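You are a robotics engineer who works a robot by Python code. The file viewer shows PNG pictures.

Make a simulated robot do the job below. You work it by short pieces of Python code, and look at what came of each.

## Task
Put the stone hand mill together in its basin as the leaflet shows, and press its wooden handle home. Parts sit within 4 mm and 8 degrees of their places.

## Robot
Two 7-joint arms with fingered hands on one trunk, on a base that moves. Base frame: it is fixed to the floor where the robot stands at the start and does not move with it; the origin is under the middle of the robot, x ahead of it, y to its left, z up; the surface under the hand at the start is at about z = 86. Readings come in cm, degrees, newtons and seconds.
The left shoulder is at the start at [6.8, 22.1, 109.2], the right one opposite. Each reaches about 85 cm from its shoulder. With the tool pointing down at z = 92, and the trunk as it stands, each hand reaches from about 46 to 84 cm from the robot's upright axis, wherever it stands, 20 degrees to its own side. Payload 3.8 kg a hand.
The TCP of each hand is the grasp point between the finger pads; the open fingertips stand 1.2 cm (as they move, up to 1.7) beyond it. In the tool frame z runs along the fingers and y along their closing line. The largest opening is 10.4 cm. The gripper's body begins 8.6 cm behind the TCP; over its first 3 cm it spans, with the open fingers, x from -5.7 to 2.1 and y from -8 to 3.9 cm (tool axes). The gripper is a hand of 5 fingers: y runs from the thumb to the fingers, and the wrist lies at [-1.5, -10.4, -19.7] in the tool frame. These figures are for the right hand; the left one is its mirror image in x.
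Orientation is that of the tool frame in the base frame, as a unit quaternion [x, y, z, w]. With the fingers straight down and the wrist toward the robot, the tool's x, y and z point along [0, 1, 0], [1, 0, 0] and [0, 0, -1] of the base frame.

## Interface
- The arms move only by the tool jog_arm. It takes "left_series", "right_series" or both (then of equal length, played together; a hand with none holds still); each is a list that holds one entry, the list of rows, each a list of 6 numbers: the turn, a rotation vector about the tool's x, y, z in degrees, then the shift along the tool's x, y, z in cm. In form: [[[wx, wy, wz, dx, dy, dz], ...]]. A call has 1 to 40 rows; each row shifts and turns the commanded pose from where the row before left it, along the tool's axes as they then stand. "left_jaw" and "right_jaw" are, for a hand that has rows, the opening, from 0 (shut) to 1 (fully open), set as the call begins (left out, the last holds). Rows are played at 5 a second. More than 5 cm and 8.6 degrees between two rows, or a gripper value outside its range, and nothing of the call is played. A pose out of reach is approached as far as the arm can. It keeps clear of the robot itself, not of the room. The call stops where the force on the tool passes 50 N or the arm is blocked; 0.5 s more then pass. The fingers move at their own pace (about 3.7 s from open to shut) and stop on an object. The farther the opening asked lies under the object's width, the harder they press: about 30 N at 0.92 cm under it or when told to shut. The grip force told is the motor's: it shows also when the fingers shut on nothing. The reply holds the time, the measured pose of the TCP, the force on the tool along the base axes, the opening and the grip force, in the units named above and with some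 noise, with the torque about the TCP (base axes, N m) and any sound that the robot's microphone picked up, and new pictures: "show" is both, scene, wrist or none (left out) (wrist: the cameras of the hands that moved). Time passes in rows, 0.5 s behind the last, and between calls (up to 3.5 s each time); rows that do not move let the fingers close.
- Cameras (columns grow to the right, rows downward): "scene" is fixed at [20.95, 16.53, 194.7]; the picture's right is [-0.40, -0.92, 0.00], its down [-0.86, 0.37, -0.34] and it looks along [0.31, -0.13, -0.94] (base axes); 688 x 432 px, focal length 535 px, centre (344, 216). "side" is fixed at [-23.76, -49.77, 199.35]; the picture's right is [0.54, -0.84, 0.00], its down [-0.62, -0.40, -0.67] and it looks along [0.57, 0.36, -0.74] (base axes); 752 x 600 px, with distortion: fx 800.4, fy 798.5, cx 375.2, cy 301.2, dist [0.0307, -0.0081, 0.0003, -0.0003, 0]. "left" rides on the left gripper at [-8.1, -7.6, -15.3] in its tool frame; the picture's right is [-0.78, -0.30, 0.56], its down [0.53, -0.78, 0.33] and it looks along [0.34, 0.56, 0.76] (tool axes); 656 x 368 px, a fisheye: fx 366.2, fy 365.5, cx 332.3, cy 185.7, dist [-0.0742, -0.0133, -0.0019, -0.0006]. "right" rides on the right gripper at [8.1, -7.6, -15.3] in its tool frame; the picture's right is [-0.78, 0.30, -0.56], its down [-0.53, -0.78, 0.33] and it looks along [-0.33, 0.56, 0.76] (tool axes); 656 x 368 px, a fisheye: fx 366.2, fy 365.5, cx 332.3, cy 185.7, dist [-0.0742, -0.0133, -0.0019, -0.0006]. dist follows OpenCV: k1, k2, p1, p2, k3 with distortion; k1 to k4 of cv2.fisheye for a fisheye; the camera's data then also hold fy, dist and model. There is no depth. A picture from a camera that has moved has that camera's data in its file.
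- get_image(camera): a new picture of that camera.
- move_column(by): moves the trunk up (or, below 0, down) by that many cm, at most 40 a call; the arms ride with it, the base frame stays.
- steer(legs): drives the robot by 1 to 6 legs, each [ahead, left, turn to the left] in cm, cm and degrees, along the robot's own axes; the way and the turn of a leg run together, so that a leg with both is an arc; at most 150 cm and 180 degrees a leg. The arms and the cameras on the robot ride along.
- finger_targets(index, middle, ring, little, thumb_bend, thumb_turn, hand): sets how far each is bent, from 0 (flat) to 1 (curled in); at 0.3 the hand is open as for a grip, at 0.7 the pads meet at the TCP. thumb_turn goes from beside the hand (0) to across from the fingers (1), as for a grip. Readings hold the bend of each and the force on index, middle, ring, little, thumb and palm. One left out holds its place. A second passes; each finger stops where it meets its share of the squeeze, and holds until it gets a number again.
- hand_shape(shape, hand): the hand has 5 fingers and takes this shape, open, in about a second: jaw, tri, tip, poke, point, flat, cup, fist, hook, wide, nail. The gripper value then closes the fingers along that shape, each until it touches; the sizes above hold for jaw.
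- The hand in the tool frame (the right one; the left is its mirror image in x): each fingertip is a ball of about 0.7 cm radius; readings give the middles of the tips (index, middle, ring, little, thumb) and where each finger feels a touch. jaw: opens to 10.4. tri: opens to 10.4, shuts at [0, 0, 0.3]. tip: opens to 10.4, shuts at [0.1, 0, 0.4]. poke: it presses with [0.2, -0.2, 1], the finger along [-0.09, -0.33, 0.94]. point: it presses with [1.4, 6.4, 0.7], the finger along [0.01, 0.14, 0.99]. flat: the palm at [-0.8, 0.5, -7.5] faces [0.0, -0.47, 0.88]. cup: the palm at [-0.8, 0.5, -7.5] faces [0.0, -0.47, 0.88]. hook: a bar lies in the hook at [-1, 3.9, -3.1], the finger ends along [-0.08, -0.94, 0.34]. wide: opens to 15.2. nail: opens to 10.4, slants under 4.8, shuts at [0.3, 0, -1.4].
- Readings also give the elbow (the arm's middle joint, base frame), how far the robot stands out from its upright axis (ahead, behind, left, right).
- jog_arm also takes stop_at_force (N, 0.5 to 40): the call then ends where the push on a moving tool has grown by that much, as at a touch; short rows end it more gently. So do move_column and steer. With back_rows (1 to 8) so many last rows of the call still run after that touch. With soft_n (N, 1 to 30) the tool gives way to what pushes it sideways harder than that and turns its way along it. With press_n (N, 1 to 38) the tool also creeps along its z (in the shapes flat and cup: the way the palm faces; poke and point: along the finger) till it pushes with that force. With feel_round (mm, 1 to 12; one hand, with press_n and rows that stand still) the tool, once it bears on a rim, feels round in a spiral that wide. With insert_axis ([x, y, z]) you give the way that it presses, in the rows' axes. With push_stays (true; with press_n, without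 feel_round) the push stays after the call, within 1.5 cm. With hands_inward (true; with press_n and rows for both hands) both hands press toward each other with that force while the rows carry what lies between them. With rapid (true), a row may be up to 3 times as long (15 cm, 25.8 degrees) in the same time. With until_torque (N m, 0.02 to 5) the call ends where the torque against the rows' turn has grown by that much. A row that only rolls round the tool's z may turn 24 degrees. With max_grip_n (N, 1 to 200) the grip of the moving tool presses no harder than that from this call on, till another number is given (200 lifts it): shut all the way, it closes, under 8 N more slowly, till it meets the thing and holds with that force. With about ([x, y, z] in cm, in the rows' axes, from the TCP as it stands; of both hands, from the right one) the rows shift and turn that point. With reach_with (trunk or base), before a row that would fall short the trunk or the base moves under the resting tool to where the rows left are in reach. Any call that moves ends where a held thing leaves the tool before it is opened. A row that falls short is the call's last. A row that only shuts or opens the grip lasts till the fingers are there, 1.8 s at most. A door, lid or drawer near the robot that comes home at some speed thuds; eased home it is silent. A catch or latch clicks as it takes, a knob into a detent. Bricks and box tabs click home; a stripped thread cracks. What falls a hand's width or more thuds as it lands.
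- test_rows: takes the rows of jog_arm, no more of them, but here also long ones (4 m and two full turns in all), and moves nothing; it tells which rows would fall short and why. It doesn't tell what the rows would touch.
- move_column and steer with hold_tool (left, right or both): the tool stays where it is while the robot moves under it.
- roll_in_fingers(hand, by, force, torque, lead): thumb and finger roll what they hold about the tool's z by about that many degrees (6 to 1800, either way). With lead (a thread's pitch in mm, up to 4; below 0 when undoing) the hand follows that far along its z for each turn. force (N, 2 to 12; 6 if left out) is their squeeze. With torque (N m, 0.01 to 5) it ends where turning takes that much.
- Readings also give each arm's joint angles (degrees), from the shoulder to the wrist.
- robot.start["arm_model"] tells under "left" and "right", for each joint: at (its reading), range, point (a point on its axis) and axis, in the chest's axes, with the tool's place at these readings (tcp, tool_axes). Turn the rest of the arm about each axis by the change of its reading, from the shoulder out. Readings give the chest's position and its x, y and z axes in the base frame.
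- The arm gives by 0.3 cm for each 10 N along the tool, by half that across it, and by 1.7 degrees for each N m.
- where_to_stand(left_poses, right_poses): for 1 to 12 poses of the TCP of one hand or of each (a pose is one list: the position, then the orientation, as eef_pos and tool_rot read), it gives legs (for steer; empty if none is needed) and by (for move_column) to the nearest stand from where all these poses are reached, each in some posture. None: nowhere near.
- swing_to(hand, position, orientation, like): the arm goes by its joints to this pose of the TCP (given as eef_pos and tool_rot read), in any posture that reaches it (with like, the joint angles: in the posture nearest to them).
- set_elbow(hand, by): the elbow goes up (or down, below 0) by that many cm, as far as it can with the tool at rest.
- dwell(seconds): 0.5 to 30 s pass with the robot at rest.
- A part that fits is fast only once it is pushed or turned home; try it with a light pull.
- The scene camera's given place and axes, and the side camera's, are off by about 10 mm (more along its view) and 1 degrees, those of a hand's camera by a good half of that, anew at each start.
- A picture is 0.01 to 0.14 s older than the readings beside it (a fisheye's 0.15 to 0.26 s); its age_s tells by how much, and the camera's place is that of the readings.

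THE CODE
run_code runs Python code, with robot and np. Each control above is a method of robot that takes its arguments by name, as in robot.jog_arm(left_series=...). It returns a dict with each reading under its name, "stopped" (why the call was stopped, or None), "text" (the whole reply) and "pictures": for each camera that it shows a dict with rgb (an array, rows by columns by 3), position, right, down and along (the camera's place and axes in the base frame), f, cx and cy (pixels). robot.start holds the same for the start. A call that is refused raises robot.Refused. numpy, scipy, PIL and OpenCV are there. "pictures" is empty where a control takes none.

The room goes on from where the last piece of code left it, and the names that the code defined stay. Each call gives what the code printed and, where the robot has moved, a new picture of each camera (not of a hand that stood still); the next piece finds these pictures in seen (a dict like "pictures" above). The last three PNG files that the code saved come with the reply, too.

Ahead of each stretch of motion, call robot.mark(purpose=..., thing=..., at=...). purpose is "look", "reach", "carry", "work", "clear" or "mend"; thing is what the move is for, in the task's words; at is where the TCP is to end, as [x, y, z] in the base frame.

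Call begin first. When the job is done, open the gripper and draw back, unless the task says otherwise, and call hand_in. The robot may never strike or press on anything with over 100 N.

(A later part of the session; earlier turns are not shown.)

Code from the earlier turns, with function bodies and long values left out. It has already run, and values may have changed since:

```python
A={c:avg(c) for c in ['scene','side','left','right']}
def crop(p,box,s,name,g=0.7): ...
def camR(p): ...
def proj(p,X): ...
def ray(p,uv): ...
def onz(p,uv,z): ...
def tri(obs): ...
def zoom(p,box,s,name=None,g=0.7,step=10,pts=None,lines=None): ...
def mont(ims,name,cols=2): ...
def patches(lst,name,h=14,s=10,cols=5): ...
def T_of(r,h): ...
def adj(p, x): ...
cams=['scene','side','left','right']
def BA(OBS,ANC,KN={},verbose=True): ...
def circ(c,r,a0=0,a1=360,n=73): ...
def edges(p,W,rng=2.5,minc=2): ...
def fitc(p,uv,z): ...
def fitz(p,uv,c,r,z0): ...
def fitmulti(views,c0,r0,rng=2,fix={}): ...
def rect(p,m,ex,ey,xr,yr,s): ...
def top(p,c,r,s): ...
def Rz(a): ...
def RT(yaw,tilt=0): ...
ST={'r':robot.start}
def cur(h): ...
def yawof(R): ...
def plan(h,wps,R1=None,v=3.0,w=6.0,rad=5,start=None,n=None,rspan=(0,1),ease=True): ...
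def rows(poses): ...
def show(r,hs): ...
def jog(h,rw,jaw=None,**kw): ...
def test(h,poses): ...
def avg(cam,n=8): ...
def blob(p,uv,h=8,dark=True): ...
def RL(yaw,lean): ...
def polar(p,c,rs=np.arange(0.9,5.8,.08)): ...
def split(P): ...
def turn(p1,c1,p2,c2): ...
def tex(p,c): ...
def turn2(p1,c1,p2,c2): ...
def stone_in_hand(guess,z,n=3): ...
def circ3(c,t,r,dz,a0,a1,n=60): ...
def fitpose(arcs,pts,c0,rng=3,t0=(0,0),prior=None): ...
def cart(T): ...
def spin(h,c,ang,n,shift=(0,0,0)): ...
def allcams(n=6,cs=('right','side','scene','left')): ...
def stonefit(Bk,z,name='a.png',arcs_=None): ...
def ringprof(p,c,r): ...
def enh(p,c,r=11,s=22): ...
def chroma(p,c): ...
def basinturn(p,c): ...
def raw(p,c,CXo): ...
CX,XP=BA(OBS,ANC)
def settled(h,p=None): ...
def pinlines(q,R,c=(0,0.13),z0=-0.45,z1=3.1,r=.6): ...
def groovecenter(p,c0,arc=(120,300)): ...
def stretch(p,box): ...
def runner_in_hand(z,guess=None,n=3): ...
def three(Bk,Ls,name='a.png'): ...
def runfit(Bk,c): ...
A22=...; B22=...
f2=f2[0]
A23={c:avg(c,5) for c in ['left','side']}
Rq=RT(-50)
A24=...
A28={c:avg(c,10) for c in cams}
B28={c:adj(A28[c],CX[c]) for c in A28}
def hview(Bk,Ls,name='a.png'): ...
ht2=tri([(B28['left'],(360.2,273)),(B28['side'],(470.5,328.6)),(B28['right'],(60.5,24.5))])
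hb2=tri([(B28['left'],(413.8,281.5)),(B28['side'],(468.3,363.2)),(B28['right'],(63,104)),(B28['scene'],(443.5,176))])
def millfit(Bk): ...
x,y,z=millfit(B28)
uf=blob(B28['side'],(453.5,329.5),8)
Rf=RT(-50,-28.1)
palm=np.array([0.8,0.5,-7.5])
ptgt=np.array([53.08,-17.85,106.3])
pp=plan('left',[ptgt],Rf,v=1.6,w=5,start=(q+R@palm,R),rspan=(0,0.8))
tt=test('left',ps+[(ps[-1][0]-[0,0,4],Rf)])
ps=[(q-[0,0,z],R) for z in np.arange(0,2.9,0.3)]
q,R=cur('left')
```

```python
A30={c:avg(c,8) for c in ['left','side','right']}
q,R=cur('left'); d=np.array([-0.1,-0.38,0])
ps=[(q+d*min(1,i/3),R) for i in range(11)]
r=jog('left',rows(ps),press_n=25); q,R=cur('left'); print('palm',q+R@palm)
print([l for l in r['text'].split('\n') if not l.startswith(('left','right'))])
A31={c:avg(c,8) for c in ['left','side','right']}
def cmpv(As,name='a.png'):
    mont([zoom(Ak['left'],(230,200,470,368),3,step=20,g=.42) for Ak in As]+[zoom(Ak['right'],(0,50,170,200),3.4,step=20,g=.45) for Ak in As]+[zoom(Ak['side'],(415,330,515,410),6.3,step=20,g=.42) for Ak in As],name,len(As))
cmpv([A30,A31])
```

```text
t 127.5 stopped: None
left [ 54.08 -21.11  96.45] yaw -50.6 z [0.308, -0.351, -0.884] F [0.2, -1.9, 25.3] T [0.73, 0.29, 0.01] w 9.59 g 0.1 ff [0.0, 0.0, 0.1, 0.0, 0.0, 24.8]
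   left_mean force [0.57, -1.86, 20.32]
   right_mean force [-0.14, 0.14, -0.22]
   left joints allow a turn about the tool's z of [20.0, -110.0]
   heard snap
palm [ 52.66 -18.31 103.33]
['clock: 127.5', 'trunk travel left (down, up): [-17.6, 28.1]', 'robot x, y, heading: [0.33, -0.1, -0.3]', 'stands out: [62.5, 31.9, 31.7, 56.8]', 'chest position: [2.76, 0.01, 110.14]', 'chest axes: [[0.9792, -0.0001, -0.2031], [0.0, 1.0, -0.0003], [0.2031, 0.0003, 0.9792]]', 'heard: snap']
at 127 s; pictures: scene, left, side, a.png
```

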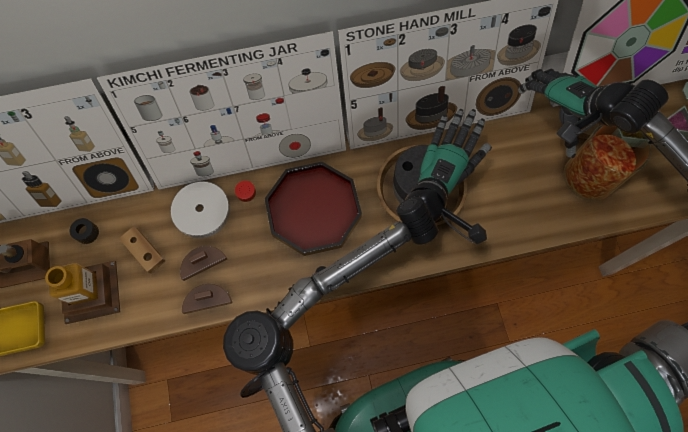

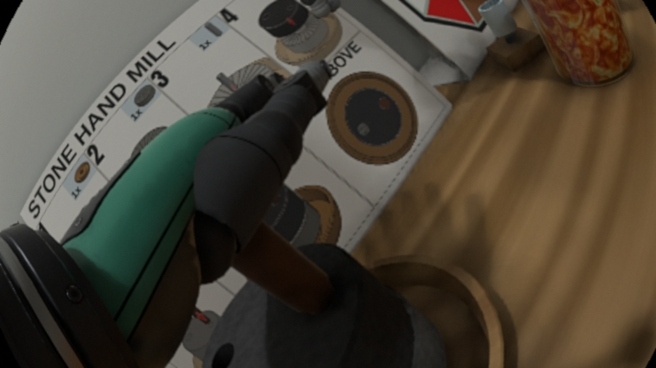

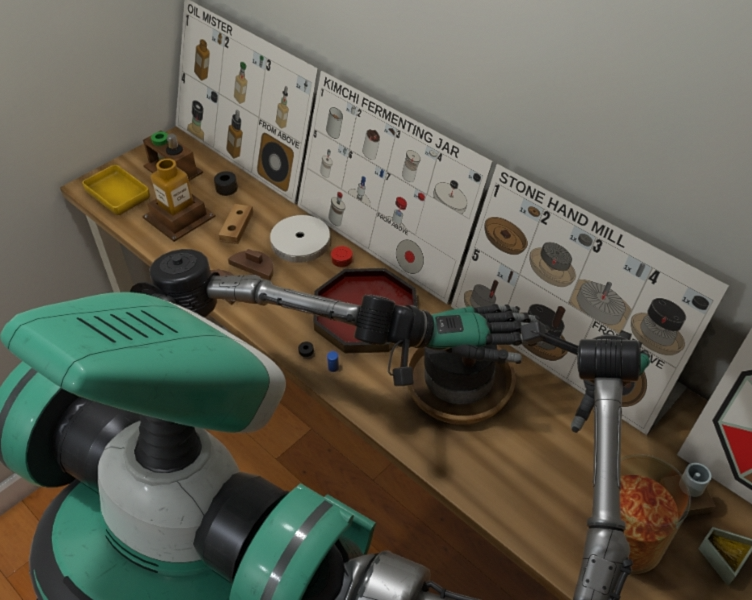

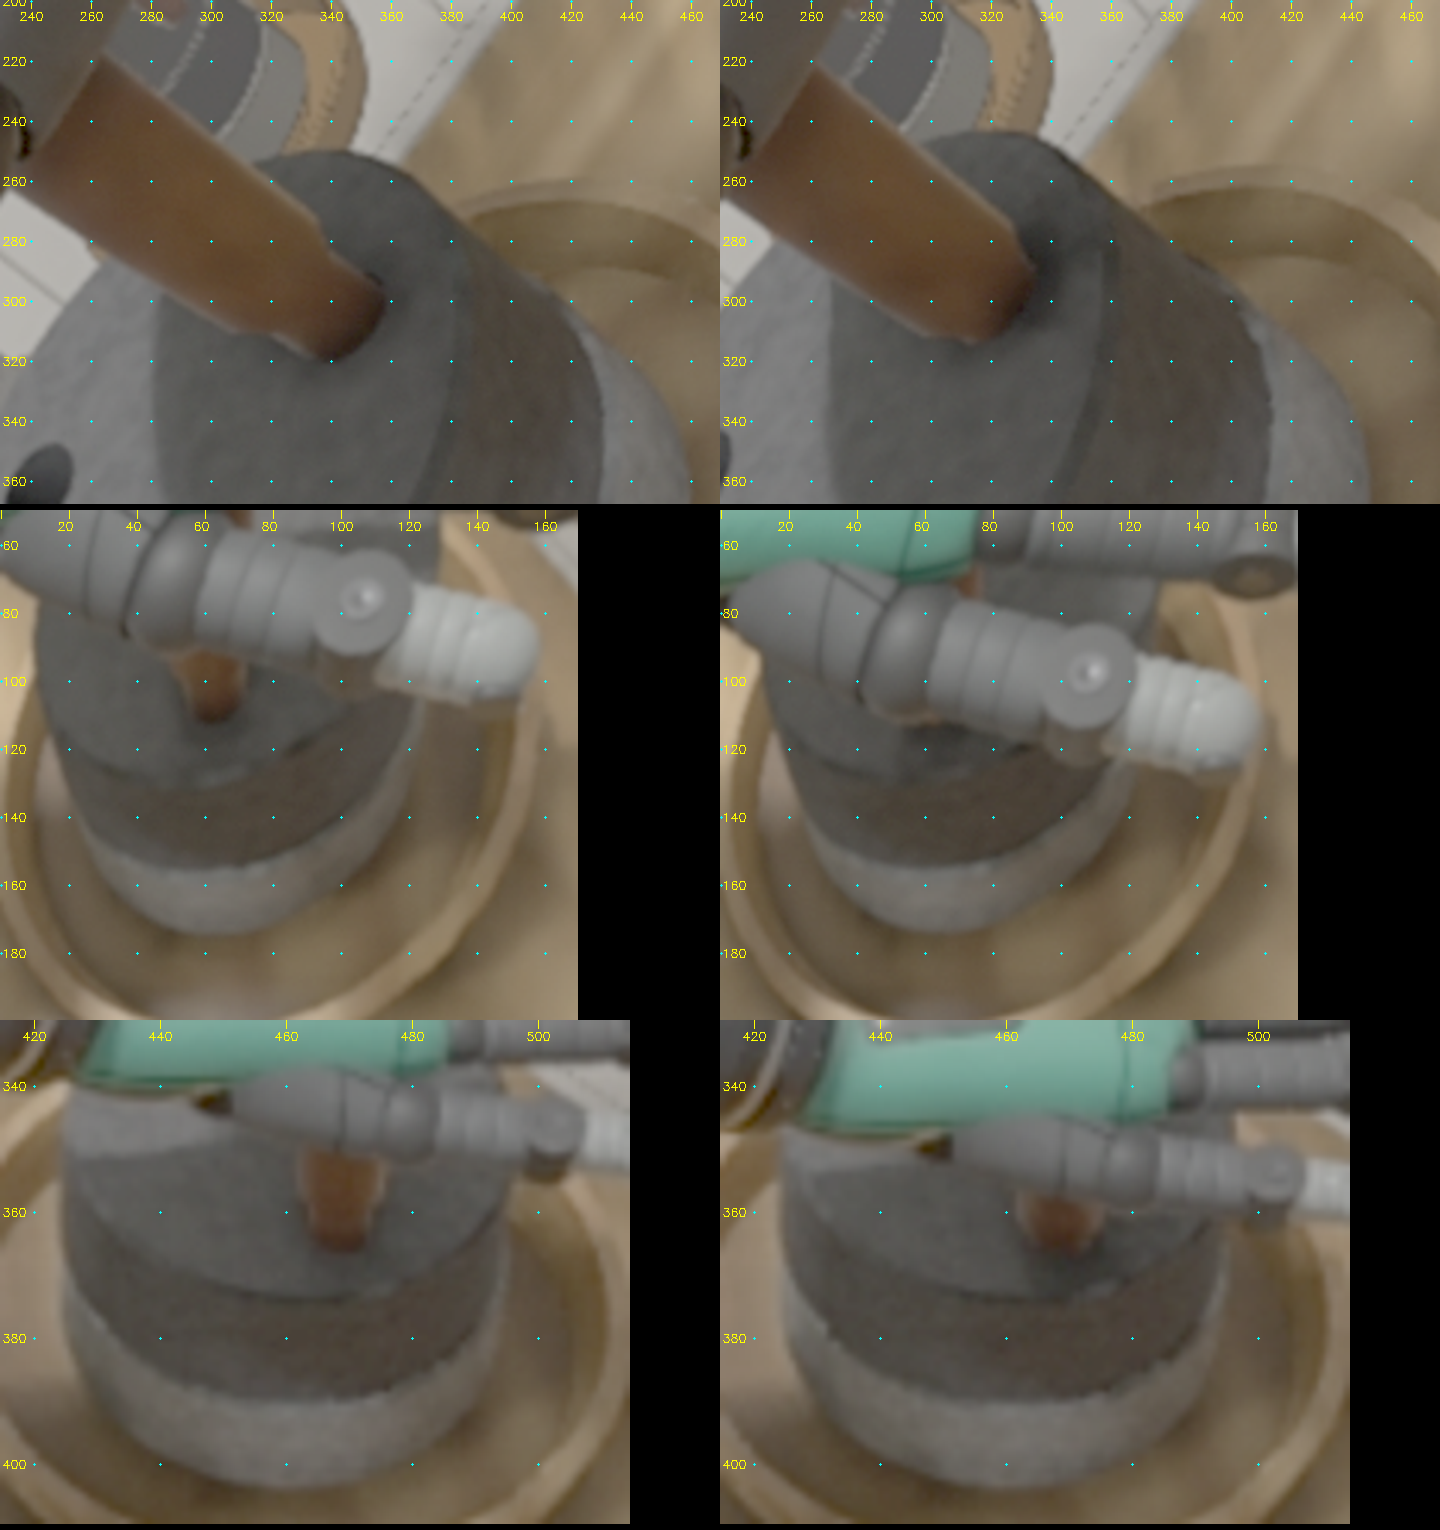

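```python
q,R=cur('left'); hovh=np.array([52.9,-18.2,106.0])
pp=plan('left',[q+R@palm+[0,0,3],hovh+Rq@palm],Rq,v=1.8,w=5,start=(q+R@palm,R),rspan=(0.2,1),rad=1.5); ps=[(a-b@palm,b) for a,b in pp]
robot.mark(purpose='reach',thing='wooden handle',at=[52.9,-18.2,101.6])
r=jog('left',rows(ps))
r=robot.hand_shape(shape='tri',hand='left'); ST['r']=r; show(r,['left'])
A32={c:avg(c,14) for c in cams}; B32={c:adj(A32[c],CX[c]) for c in A32}
x,y,z=millfit(B32)
hview(B32,[circ([52.9,-18.2,103.25],1.12)])
```

```text
t 129.7 stopped: None
left [ 53.33 -17.97 104.51] yaw -49.9 z [0.001, -0.015, -1.0] F [-0.4, 0.3, 0.3] T [-0.01, 0.0, 0.04] w 9.59 g 0.1 ff [0.0, 0.0, 0.1, 0.0, 0.0, 0.0]
   left joints allow a turn about the tool's z of [60.0, -80.0]
t 130.6 stopped: None
left [ 53.46 -18.01 104.38] yaw -49.8 z [-0.007, -0.011, -1.0] F [-0.2, -0.5, 0.1] T [0.0, 0.05, 0.01] w 9.97 g 0.1 ff [0.1, 0.0, 0.0, 0.1, 0.0, 0.0]
runner [ 55.53 -15.31  96.27] [-0.87 -1.45] 0.03207248552287156
bed [ 55.61 -15.51  91.62] 0.0372818434808575
basin [ 55.57 -15.64  89.1 ] 0.028406431365517903
at 131 s; pictures: scene, left, side, a.png
```

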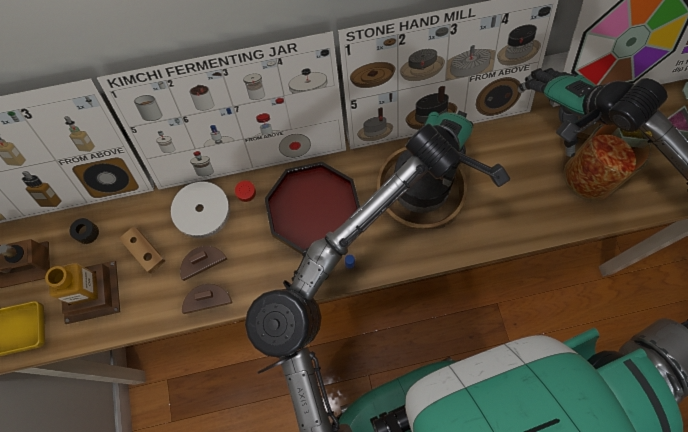

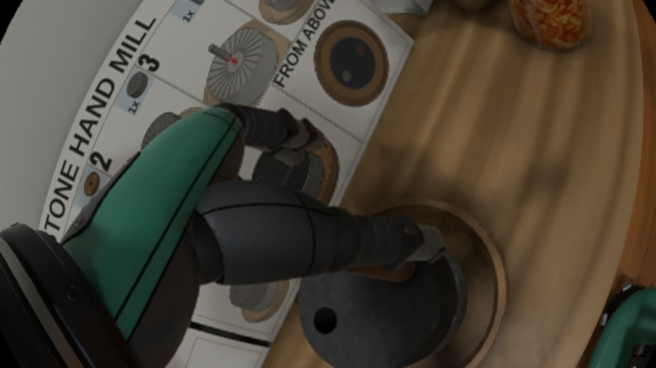

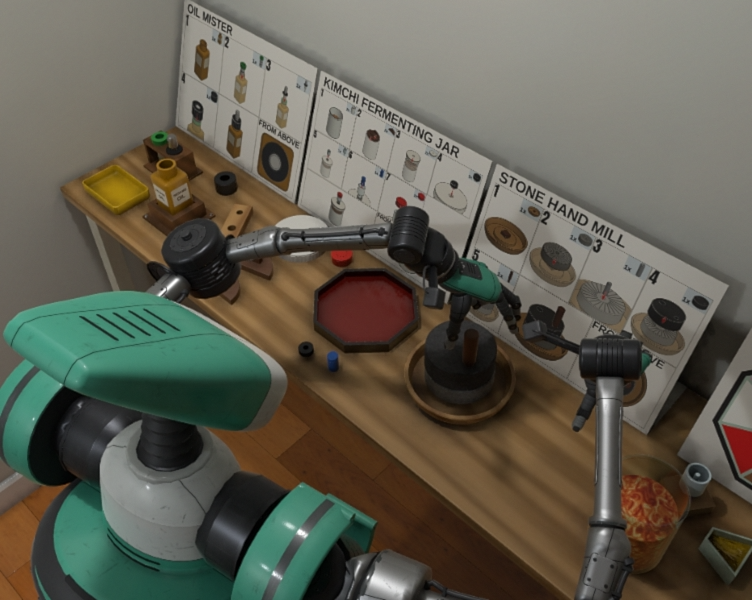

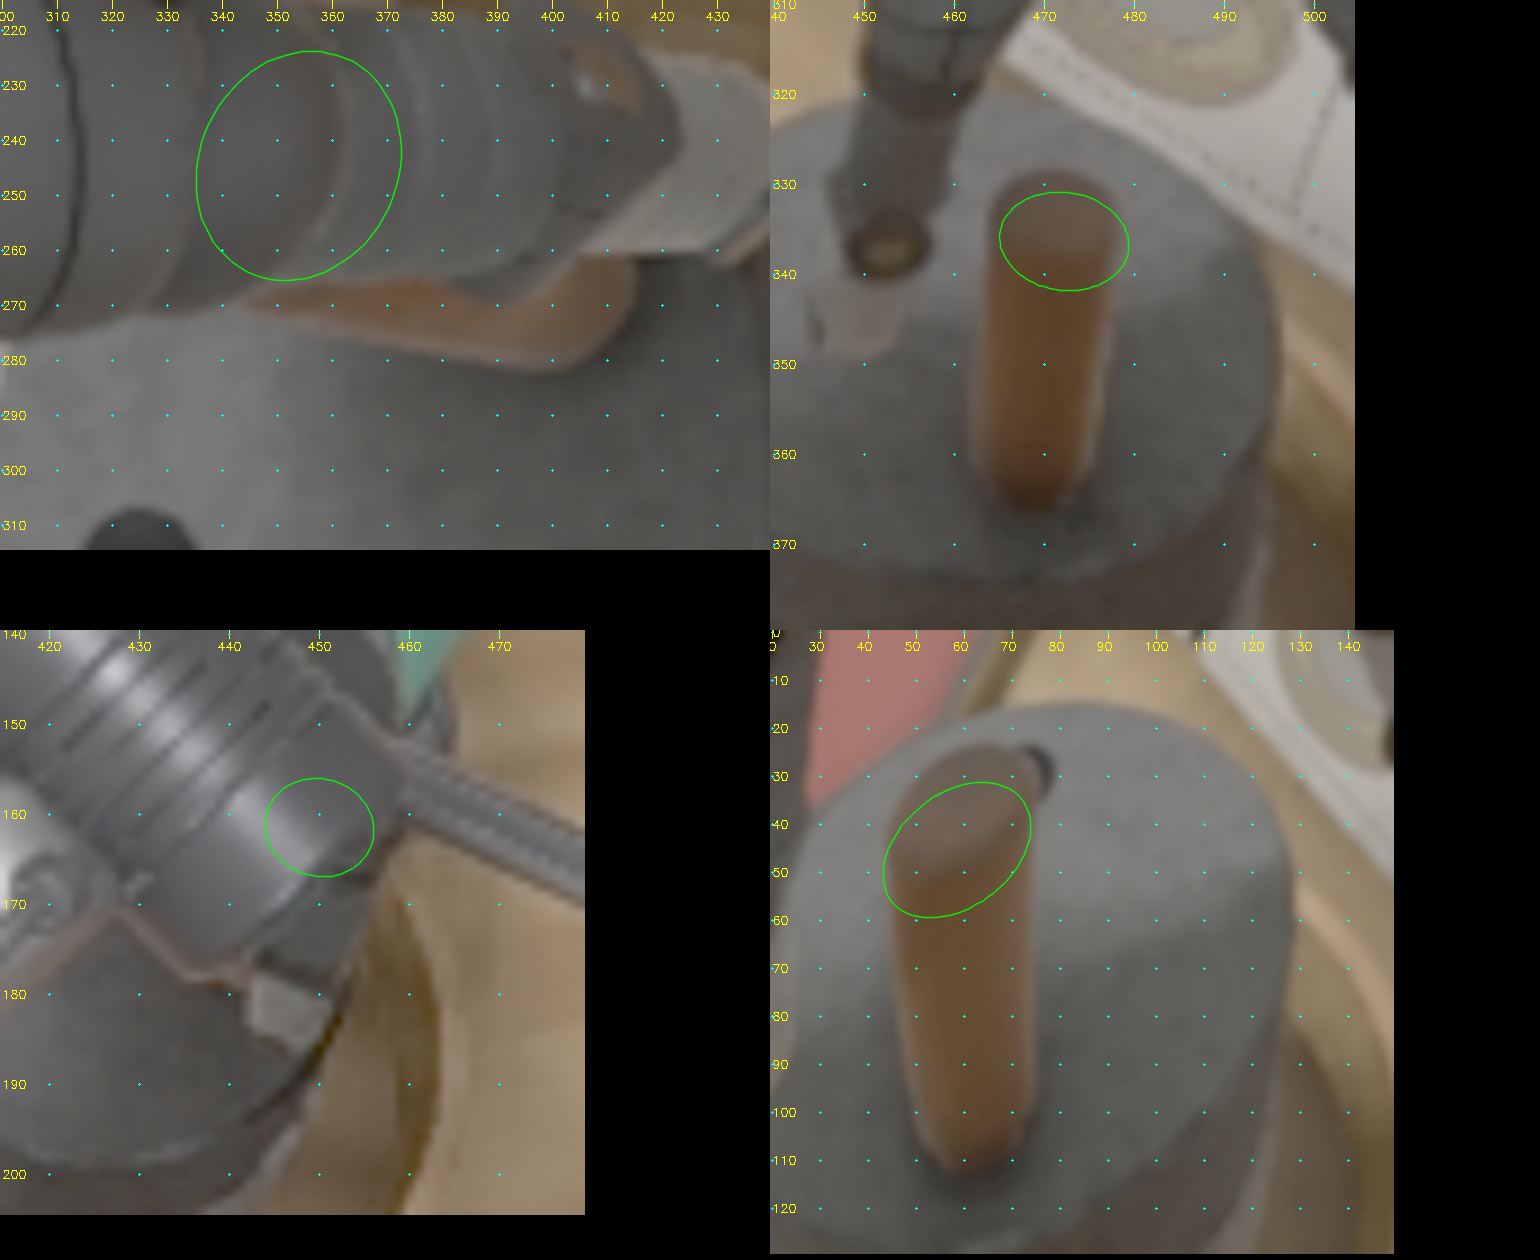

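```python
pr=B22['right']
ht3=tri([(B32['side'],(471,333.8)),(pr,(60.5,37.5))]); print(ht3,onz(B32['side'],(471,333.8),103.3),onz(pr,(60.5,37.5),103.3))
hx=(onz(B32['side'],(471,333.8),103.35)+onz(pr,(60.5,37.5),103.35))/2*.6+.4*np.array([52.93,-18.15,0])
Rg=RT(-70); g3=np.array([hx[0],hx[1],101.1]); print(g3)
q,R=cur('left')
ps=plan('left',[g3+[0,0,2],g3],Rg,v=0.6,w=3,rad=1); print(test('left',ps).split('\n')[0])
r=jog('left',rows(ps),jaw=0.37,max_grip_n=16); print(r['left_fingertips'])
A33={c:avg(c,6) for c in ['left']}; p=adj(A33['left'],CX['left'])
mont([zoom(A23['left'],(270,180,430,320),4.5,step=10,g=.5),zoom(A33['left'],(270,180,430,320),4.5,step=10,g=.45)],'a.png')
```

```text
(array([ 53.14, -17.85, 103.41]), [array([ 0. , -0.1]), array([-0. ,  0.2])]) [ 53.21 -17.82 103.3 ] [ 53.21 -17.76 103.3 ]
[ 53.08 -17.95 101.1 ]
every row is in reach
t 132.8 stopped: None
left [ 52.92 -17.89 101.26] yaw -70.1 z [-0.0, 0.002, -1.0] F [-0.5, 0.9, 0.1] T [0.0, 0.01, 0.03] w 3.96 g 0.0 ff [0.1, 0.1, 0.0, 0.0, 0.0, 0.1]
   left joints allow a turn about the tool's z of [40.0, -100.0]
[[-0.9, 2.67, 0.48], [0.88, 2.66, 0.4], [2.51, -0.69, -5.58], [3.66, -0.77, -6.24], [-0.04, -2.74, 0.32]]
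at 133 s; pictures: scene, left, side, a.png
```

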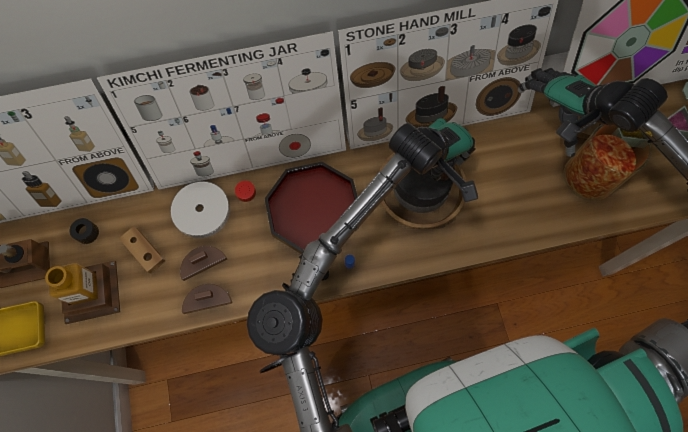

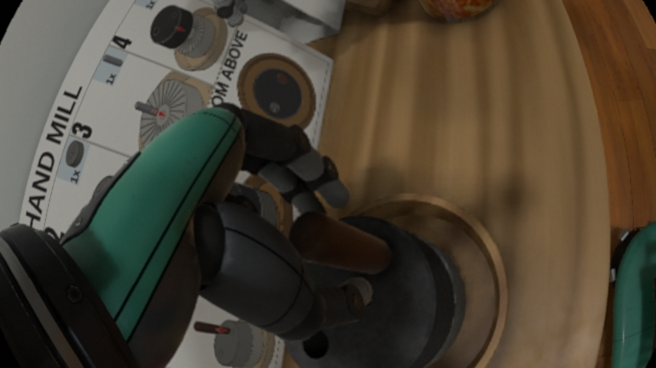

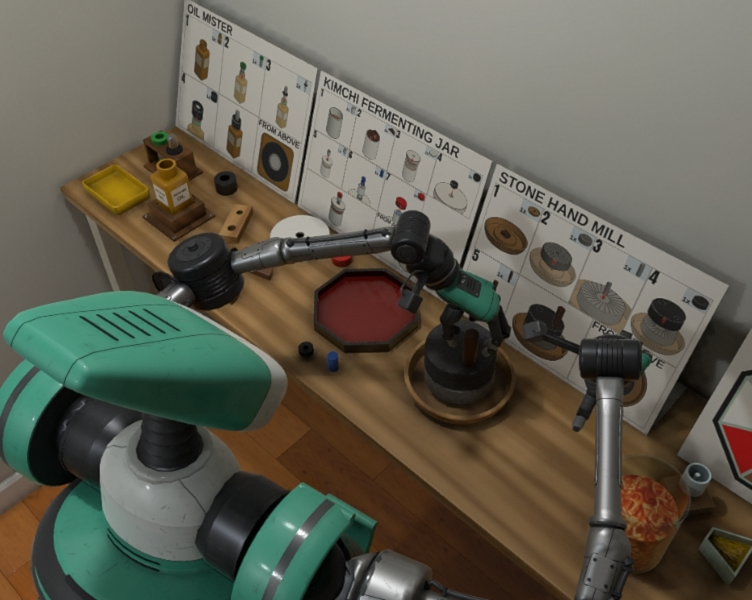

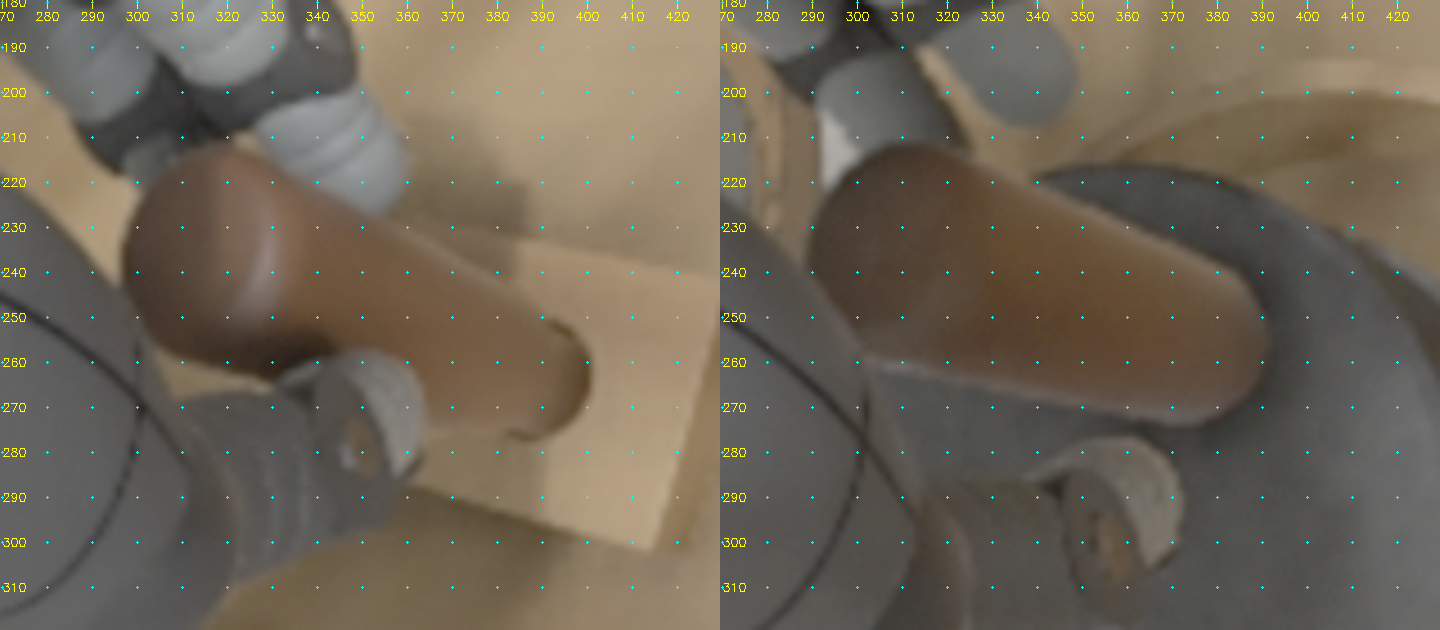

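```python
r=jog('left',[[0]*6]*5,jaw=0.09,max_grip_n=16); print(r['left_fingertips'])
ff=r['left_finger forces']
if min(ff[0],ff[1])>3:
    q,R=cur('left'); robot.mark(purpose='work',thing='wooden handle',at=(q+[0,0,0.2]).tolist())
    r=jog('left',[[0,0,0,0,0,-0.08]]*3+[[0]*6]*3); print(cur('left')[0]-q)
A34={c:avg(c,10) for c in cams}; B34={c:adj(A34[c],CX[c]) for c in A34}
mont([zoom(A32['right'],(0,0,170,220),4,step=20,g=.45),zoom(A34['right'],(0,0,170,220),4,step=20,g=.45)],'a.png')
```

```text
t 135.2 stopped: None
left [ 52.94 -17.88 101.25] yaw -70.1 z [-0.0, 0.002, -1.0] F [-1.4, 0.2, -0.4] T [-0.02, 0.01, 0.0] w 1.85 g 16.1 ff [6.3, 6.6, 0.0, 0.0, 12.4, 0.0]
   left_mean force [-0.14, -0.2, 0.06]
   left_touch [[-0.59, 0.97, 0.27], [0.73, 1.0, 0.33], None, None, [0.02, -1.05, 0.15]]
   right_mean force [-0.12, -0.03, -0.15]
   left joints allow a turn about the tool's z of [40.0, -100.0]
[[-0.82, 1.44, 0.3], [0.97, 1.5, 0.24], [2.53, -0.49, -6.58], [3.7, -0.42, -6.97], [-0.03, -1.56, 0.26]]
t 136.5 stopped: None
left [ 52.86 -17.92 101.35] yaw -70.1 z [-0.0, 0.002, -1.0] F [0.4, -1.1, -3.1] T [-0.03, 0.0, -0.02] w 1.7 g 16.0 ff [5.5, 6.3, 0.1, 0.1, 11.7, 0.0]
   left_mean force [-0.23, -0.57, -3.1]
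   left_touch [[-0.58, 1.1, 0.39], [0.77, 1.03, 0.39], None, None, [0.09, -1.12, 0.25]]
   right_mean force [-0.06, 0.19, -0.13]
   left joints allow a turn about the tool's z of [40.0, -100.0]
[-0.08 -0.04  0.1 ]
at 137 s; pictures: scene, left, side, a.png
```

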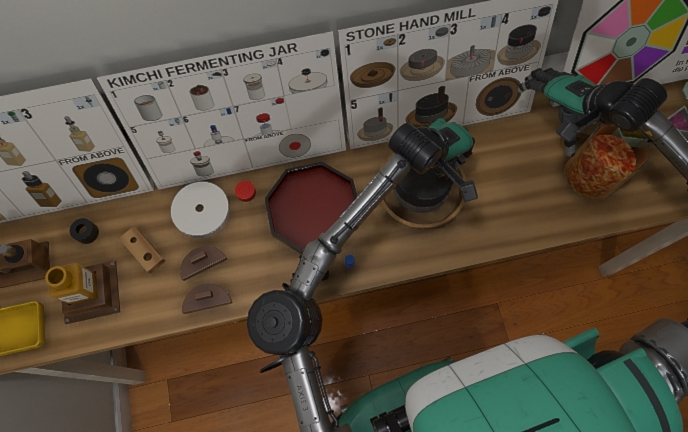

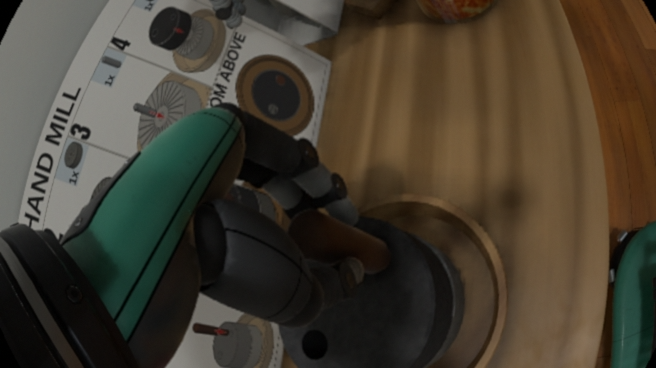

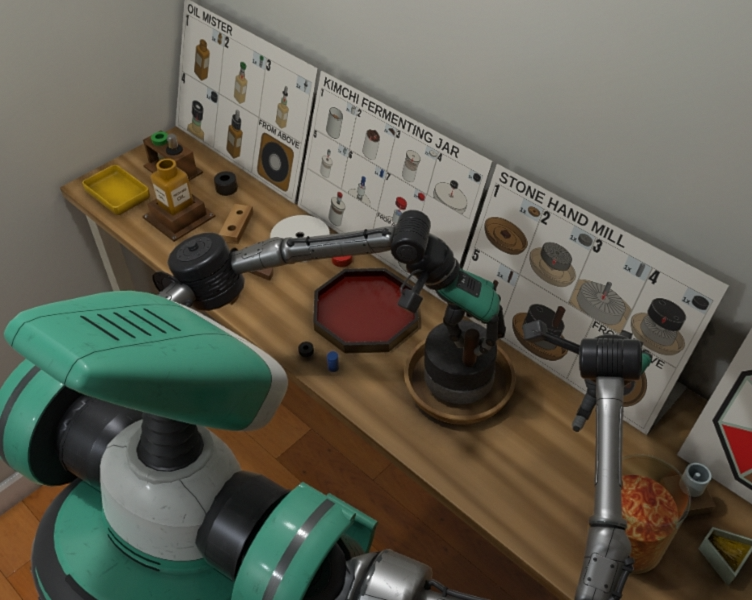

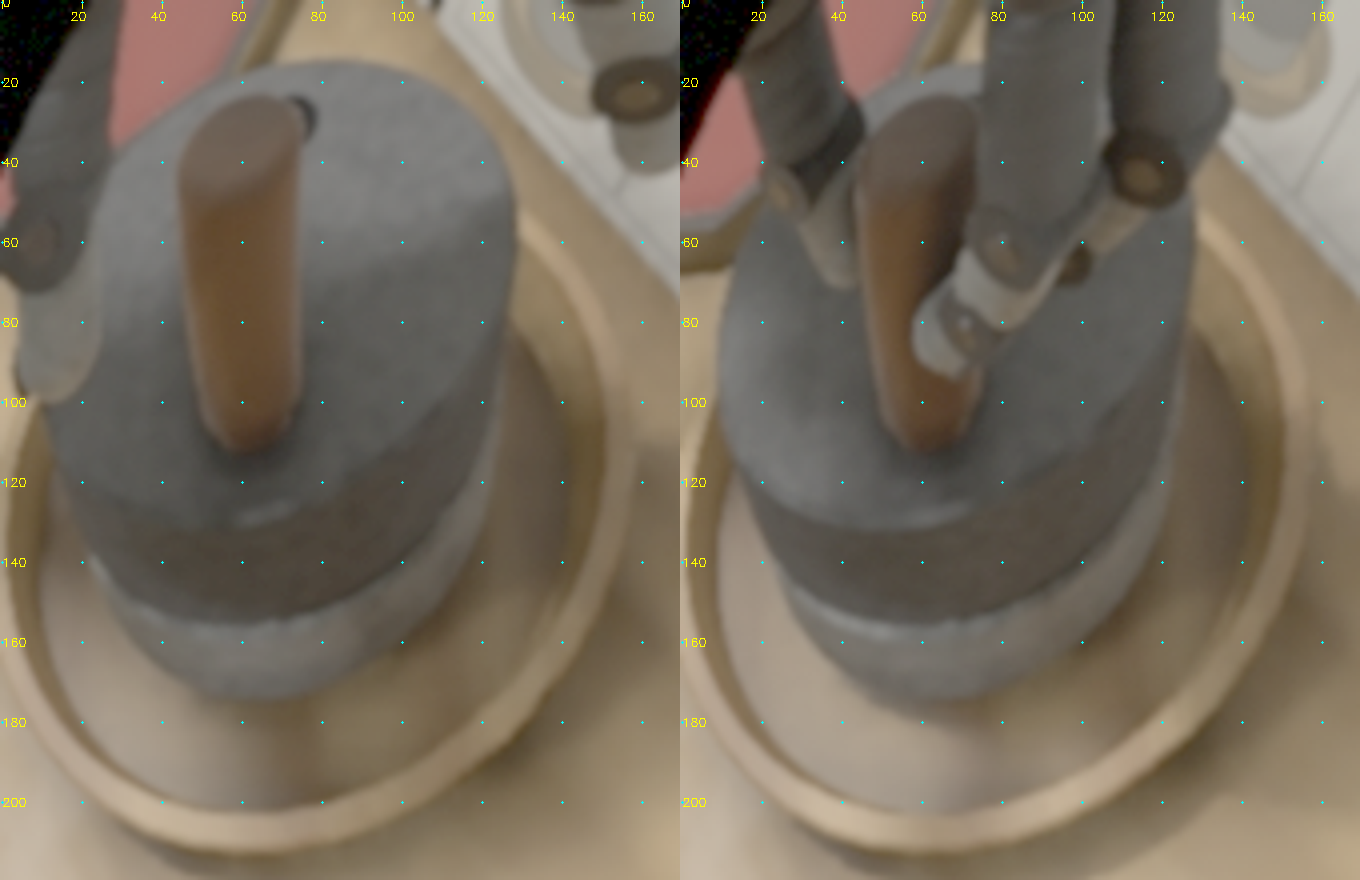

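```python
def millfit2(Ak):
    pr=adj(Ak['right'],CX['right']); sd=adj(Ak['side'],CX['side']); out=[]
    fix=lambda z:(lambda x:np.r_[x[3:]*300,(x[2]-z)*50])
    for cam,aa in [(pr,dict(t=[(-60,-15),(130,175)],rb=(185,280),b=(190,275),rim=(170,310))),(sd,dict(t=[(95,130),(-85,-70)],rb=(135,265),b=(135,265),rim=(90,300)))]:
        x,e1=fitpose([(cam,5.97,0,a) for a in aa['t']]+[(cam,6,-4.4,aa['rb'])],[],[55.57,-15.55,96.15],rng=4,prior=fix(96.15))
        y,e2=fitpose([(cam,6,-3.35,aa['b'])],[],[55.6,-15.6,91.62],prior=fix(91.62))
        z,e3=fitpose([(cam,8.82,0,aa['rim'])],[],[55.58,-15.7,89.2],prior=fix(89.2))
        out.append(np.r_[x[:2]-z[:2],y[:2]-z[:2],z[:2]])
    print('runner-basin, bed-basin, basin:',*out)
millfit2(A22); millfit2(A32); millfit2(A34)
q,R=cur('left'); d=np.array([0.15,-0.65,0])
robot.mark(purpose='mend',thing='dark upper stone',at=(q+d).tolist())
r=jog('left',rows([(q+d*i/5,R) for i in range(6)])+[[0]*6]*2); print(cur('left')[0]-q)
A35={c:avg(c,10) for c in cams}; millfit2(A35)
mont([zoom(Ak['right'],(0,0,170,220),3,step=20,g=.45) for Ak in [A22,A34,A35]]+[zoom(Ak['side'],(400,305,525,435),4,step=20,g=.45) for Ak in [A22,A34,A35]],'a.png',3)
```

```text
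runner-basin, bed-basin, basin: [ -0.03  -0.02   0.05   0.08  55.63 -15.68] [  0.08   0.1    0.18   0.07  55.47 -15.76]
runner-basin, bed-basin, basin: [  0.06   0.38   0.03   0.2   55.66 -15.65] [  0.17   0.35   0.21   0.17  55.5  -15.65]
runner-basin, bed-basin, basin: [  0.04   0.36   0.05   0.2   55.66 -15.65] [  0.18   0.36   0.16   0.2   55.49 -15.65]
t 138.0 stopped: None
left [ 53.02 -18.57 101.33] yaw -70.0 z [-0.002, 0.002, -1.0] F [0.4, 2.4, -3.0] T [0.06, 0.01, -0.01] w 1.7 g 16.0 ff [5.4, 6.9, 0.0, 0.0, 13.8, 0.0]
   left_mean force [-0.11, 1.91, -3.82]
   left_touch [[-0.57, 1.02, 0.26], [0.66, 0.99, 0.25], None, None, [-0.05, -1.07, 0.25]]
   right_mean force [0.19, 0.7, 0.17]
   left joints allow a turn about the tool's z of [40.0, -100.0]
[ 0.16 -0.65 -0.02]
runner-basin, bed-basin, basin: [  0.08   0.17   0.04   0.21  55.66 -15.65] [  0.25   0.12   0.16   0.22  55.49 -15.65]
at 138 s; pictures: scene, left, side, a.png
```

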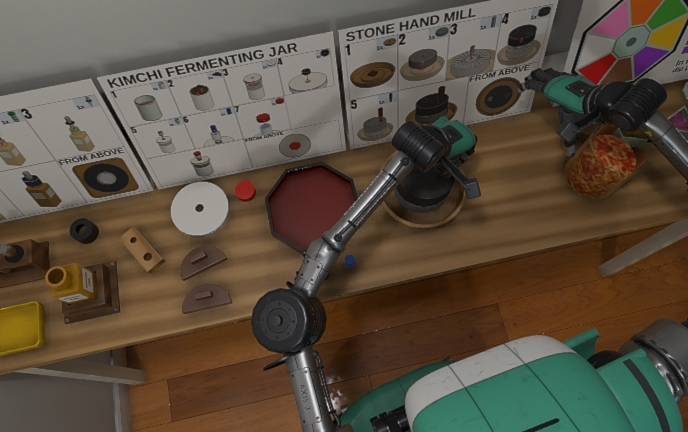

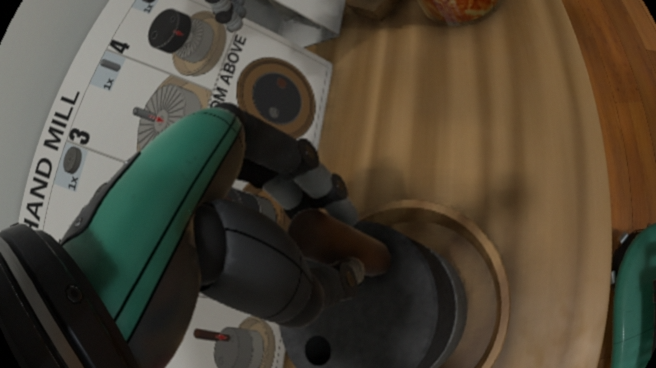

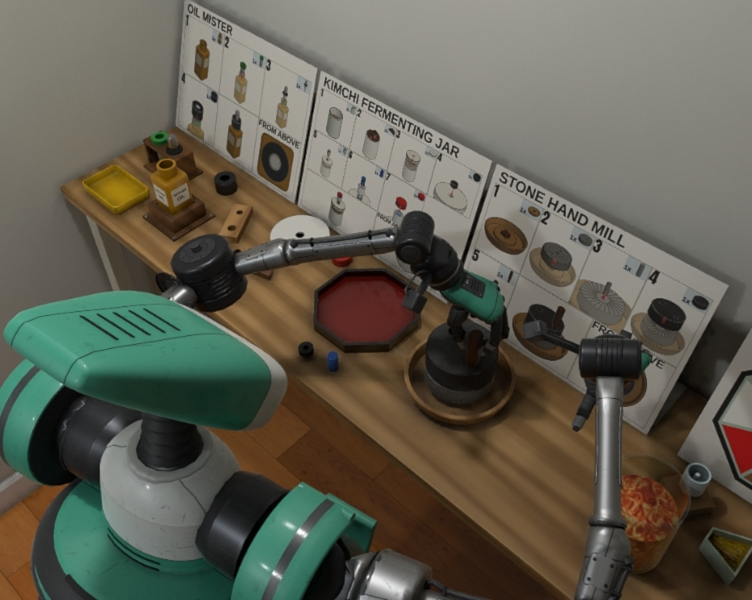

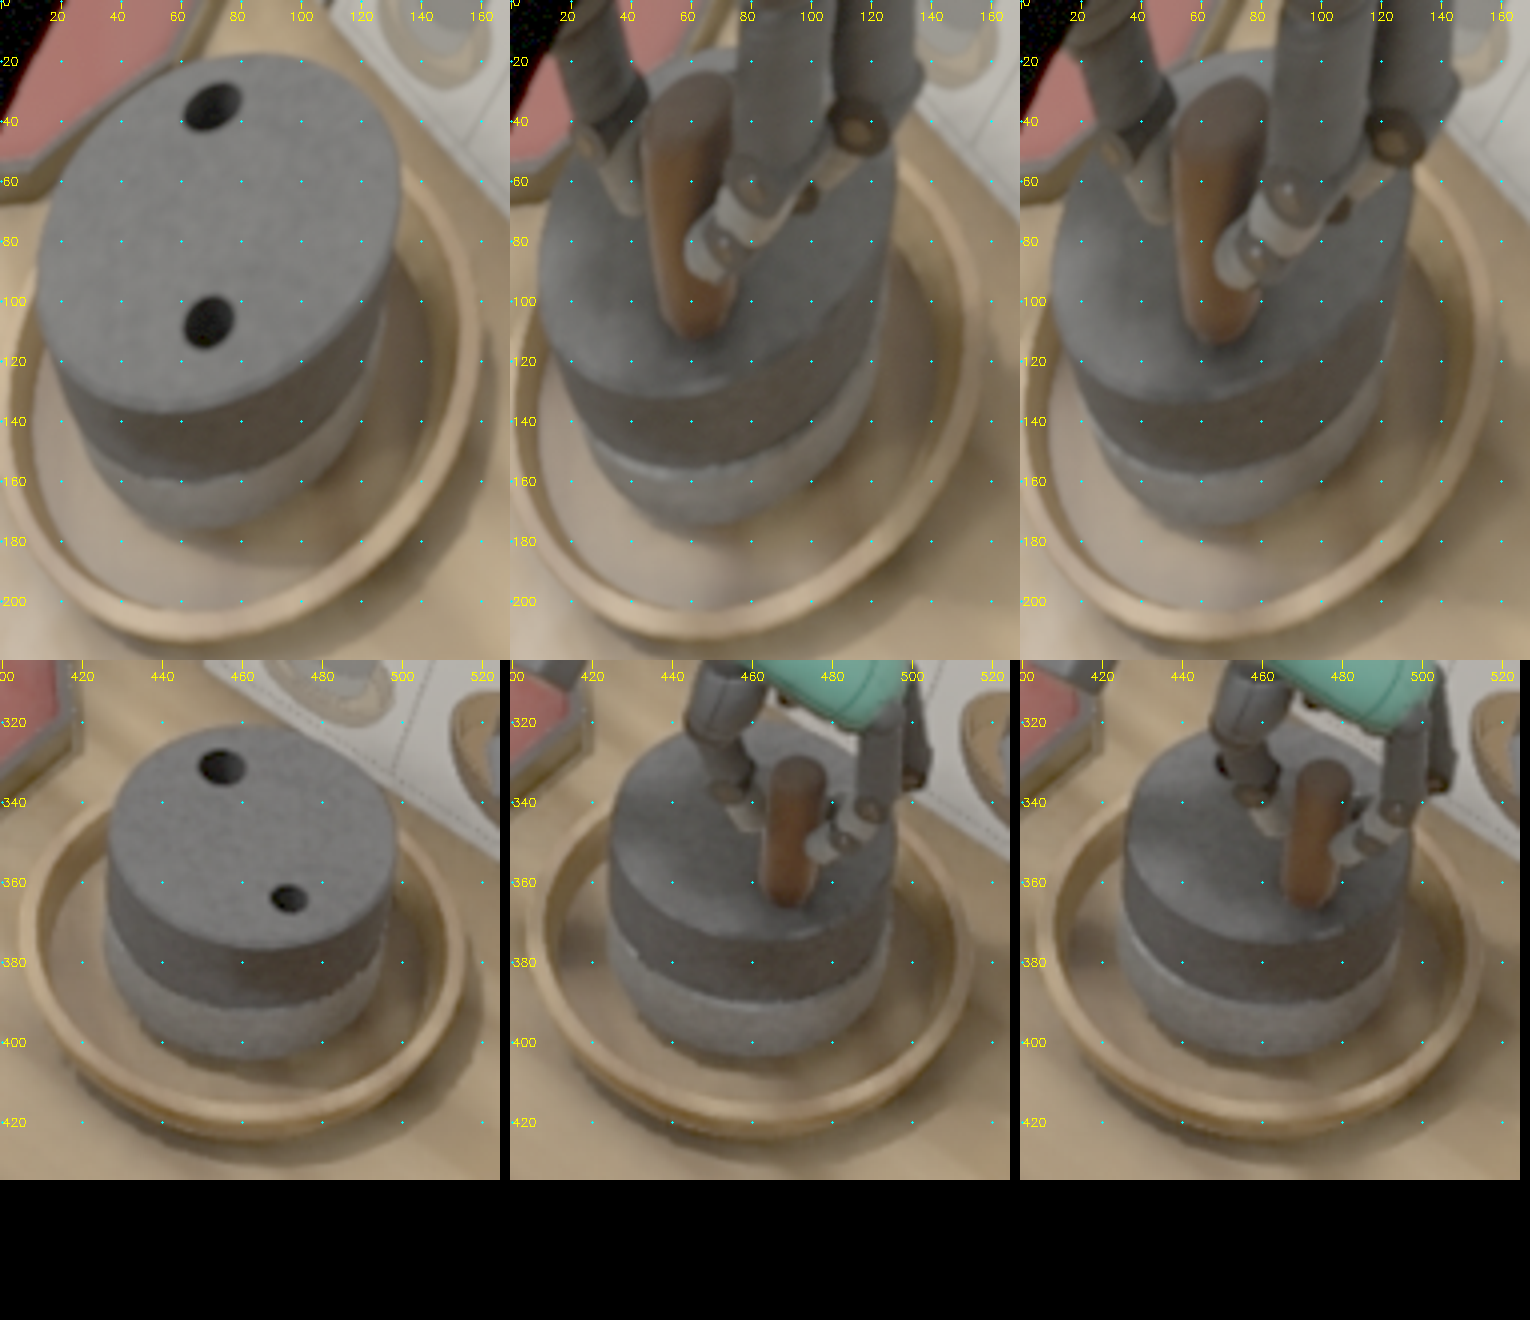

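```python
q,R=cur('left'); end=np.array([50,12,112.])
ps=plan('left',[q+[0,0,10],end],RT(-25),v=3.3,rad=5,rspan=(0.2,1)); tt=test('left',ps); print(tt.split('\n')[0])
robot.mark(purpose='clear',thing='wooden handle',at=end.tolist())
if tt.startswith('every'):
    r=jog('left',[[0,0,0,0,-0.05,0.1],[0]*6,[0]*6,[0]*6]+rows(ps),jaw=1.0)
    A36={c:avg(c,14) for c in cams}; B36={c:adj(A36[c],CX[c]) for c in A36}; millfit2(A36); x,y,z=millfit(B36)
    print([(c,basinturn(B36[c],z[:2])) for c in ['scene','side']])
    mont([zoom(A36['side'],(400,305,525,435),6,step=20,g=.45),zoom(A36['scene'],(372,135,472,232),7.5,step=10,g=.45),zoom(A36['right'],(0,0,290,220),2.6,step=40,g=.5)],'a.png')
    mont([A['scene']['rgb'],A36['scene']['rgb']],'b.png')
```

```text
every row is in reach
t 142.1 stopped: None
left [ 50.01  12.09 112.09] yaw -25.0 z [0.007, -0.0, -1.0] F [0.3, -0.6, -0.3] T [-0.01, -0.02, 0.01] w 9.68 g 0.0 ff [0.0, 0.1, 0.0, 0.1, 0.1, 0.0]
   left joints allow a turn about the tool's z of [110.0, -140.0]
runner-basin, bed-basin, basin: [  0.12   0.15   0.04   0.22  55.65 -15.65] [  0.28   0.26   0.15   0.21  55.5  -15.65]
runner [ 55.65 -15.53  96.18] [-1.44 -1.43] 0.02180541188642504
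bed [ 55.61 -15.53  91.62] 0.01973536953689048
basin [ 55.59 -15.63  89.1 ] 0.01159317799193893
[('scene', (-21, np.float64(0.64))), ('side', (-22, np.float64(0.53)))]
at 147 s; pictures: scene, left, side, a.png, b.png
```

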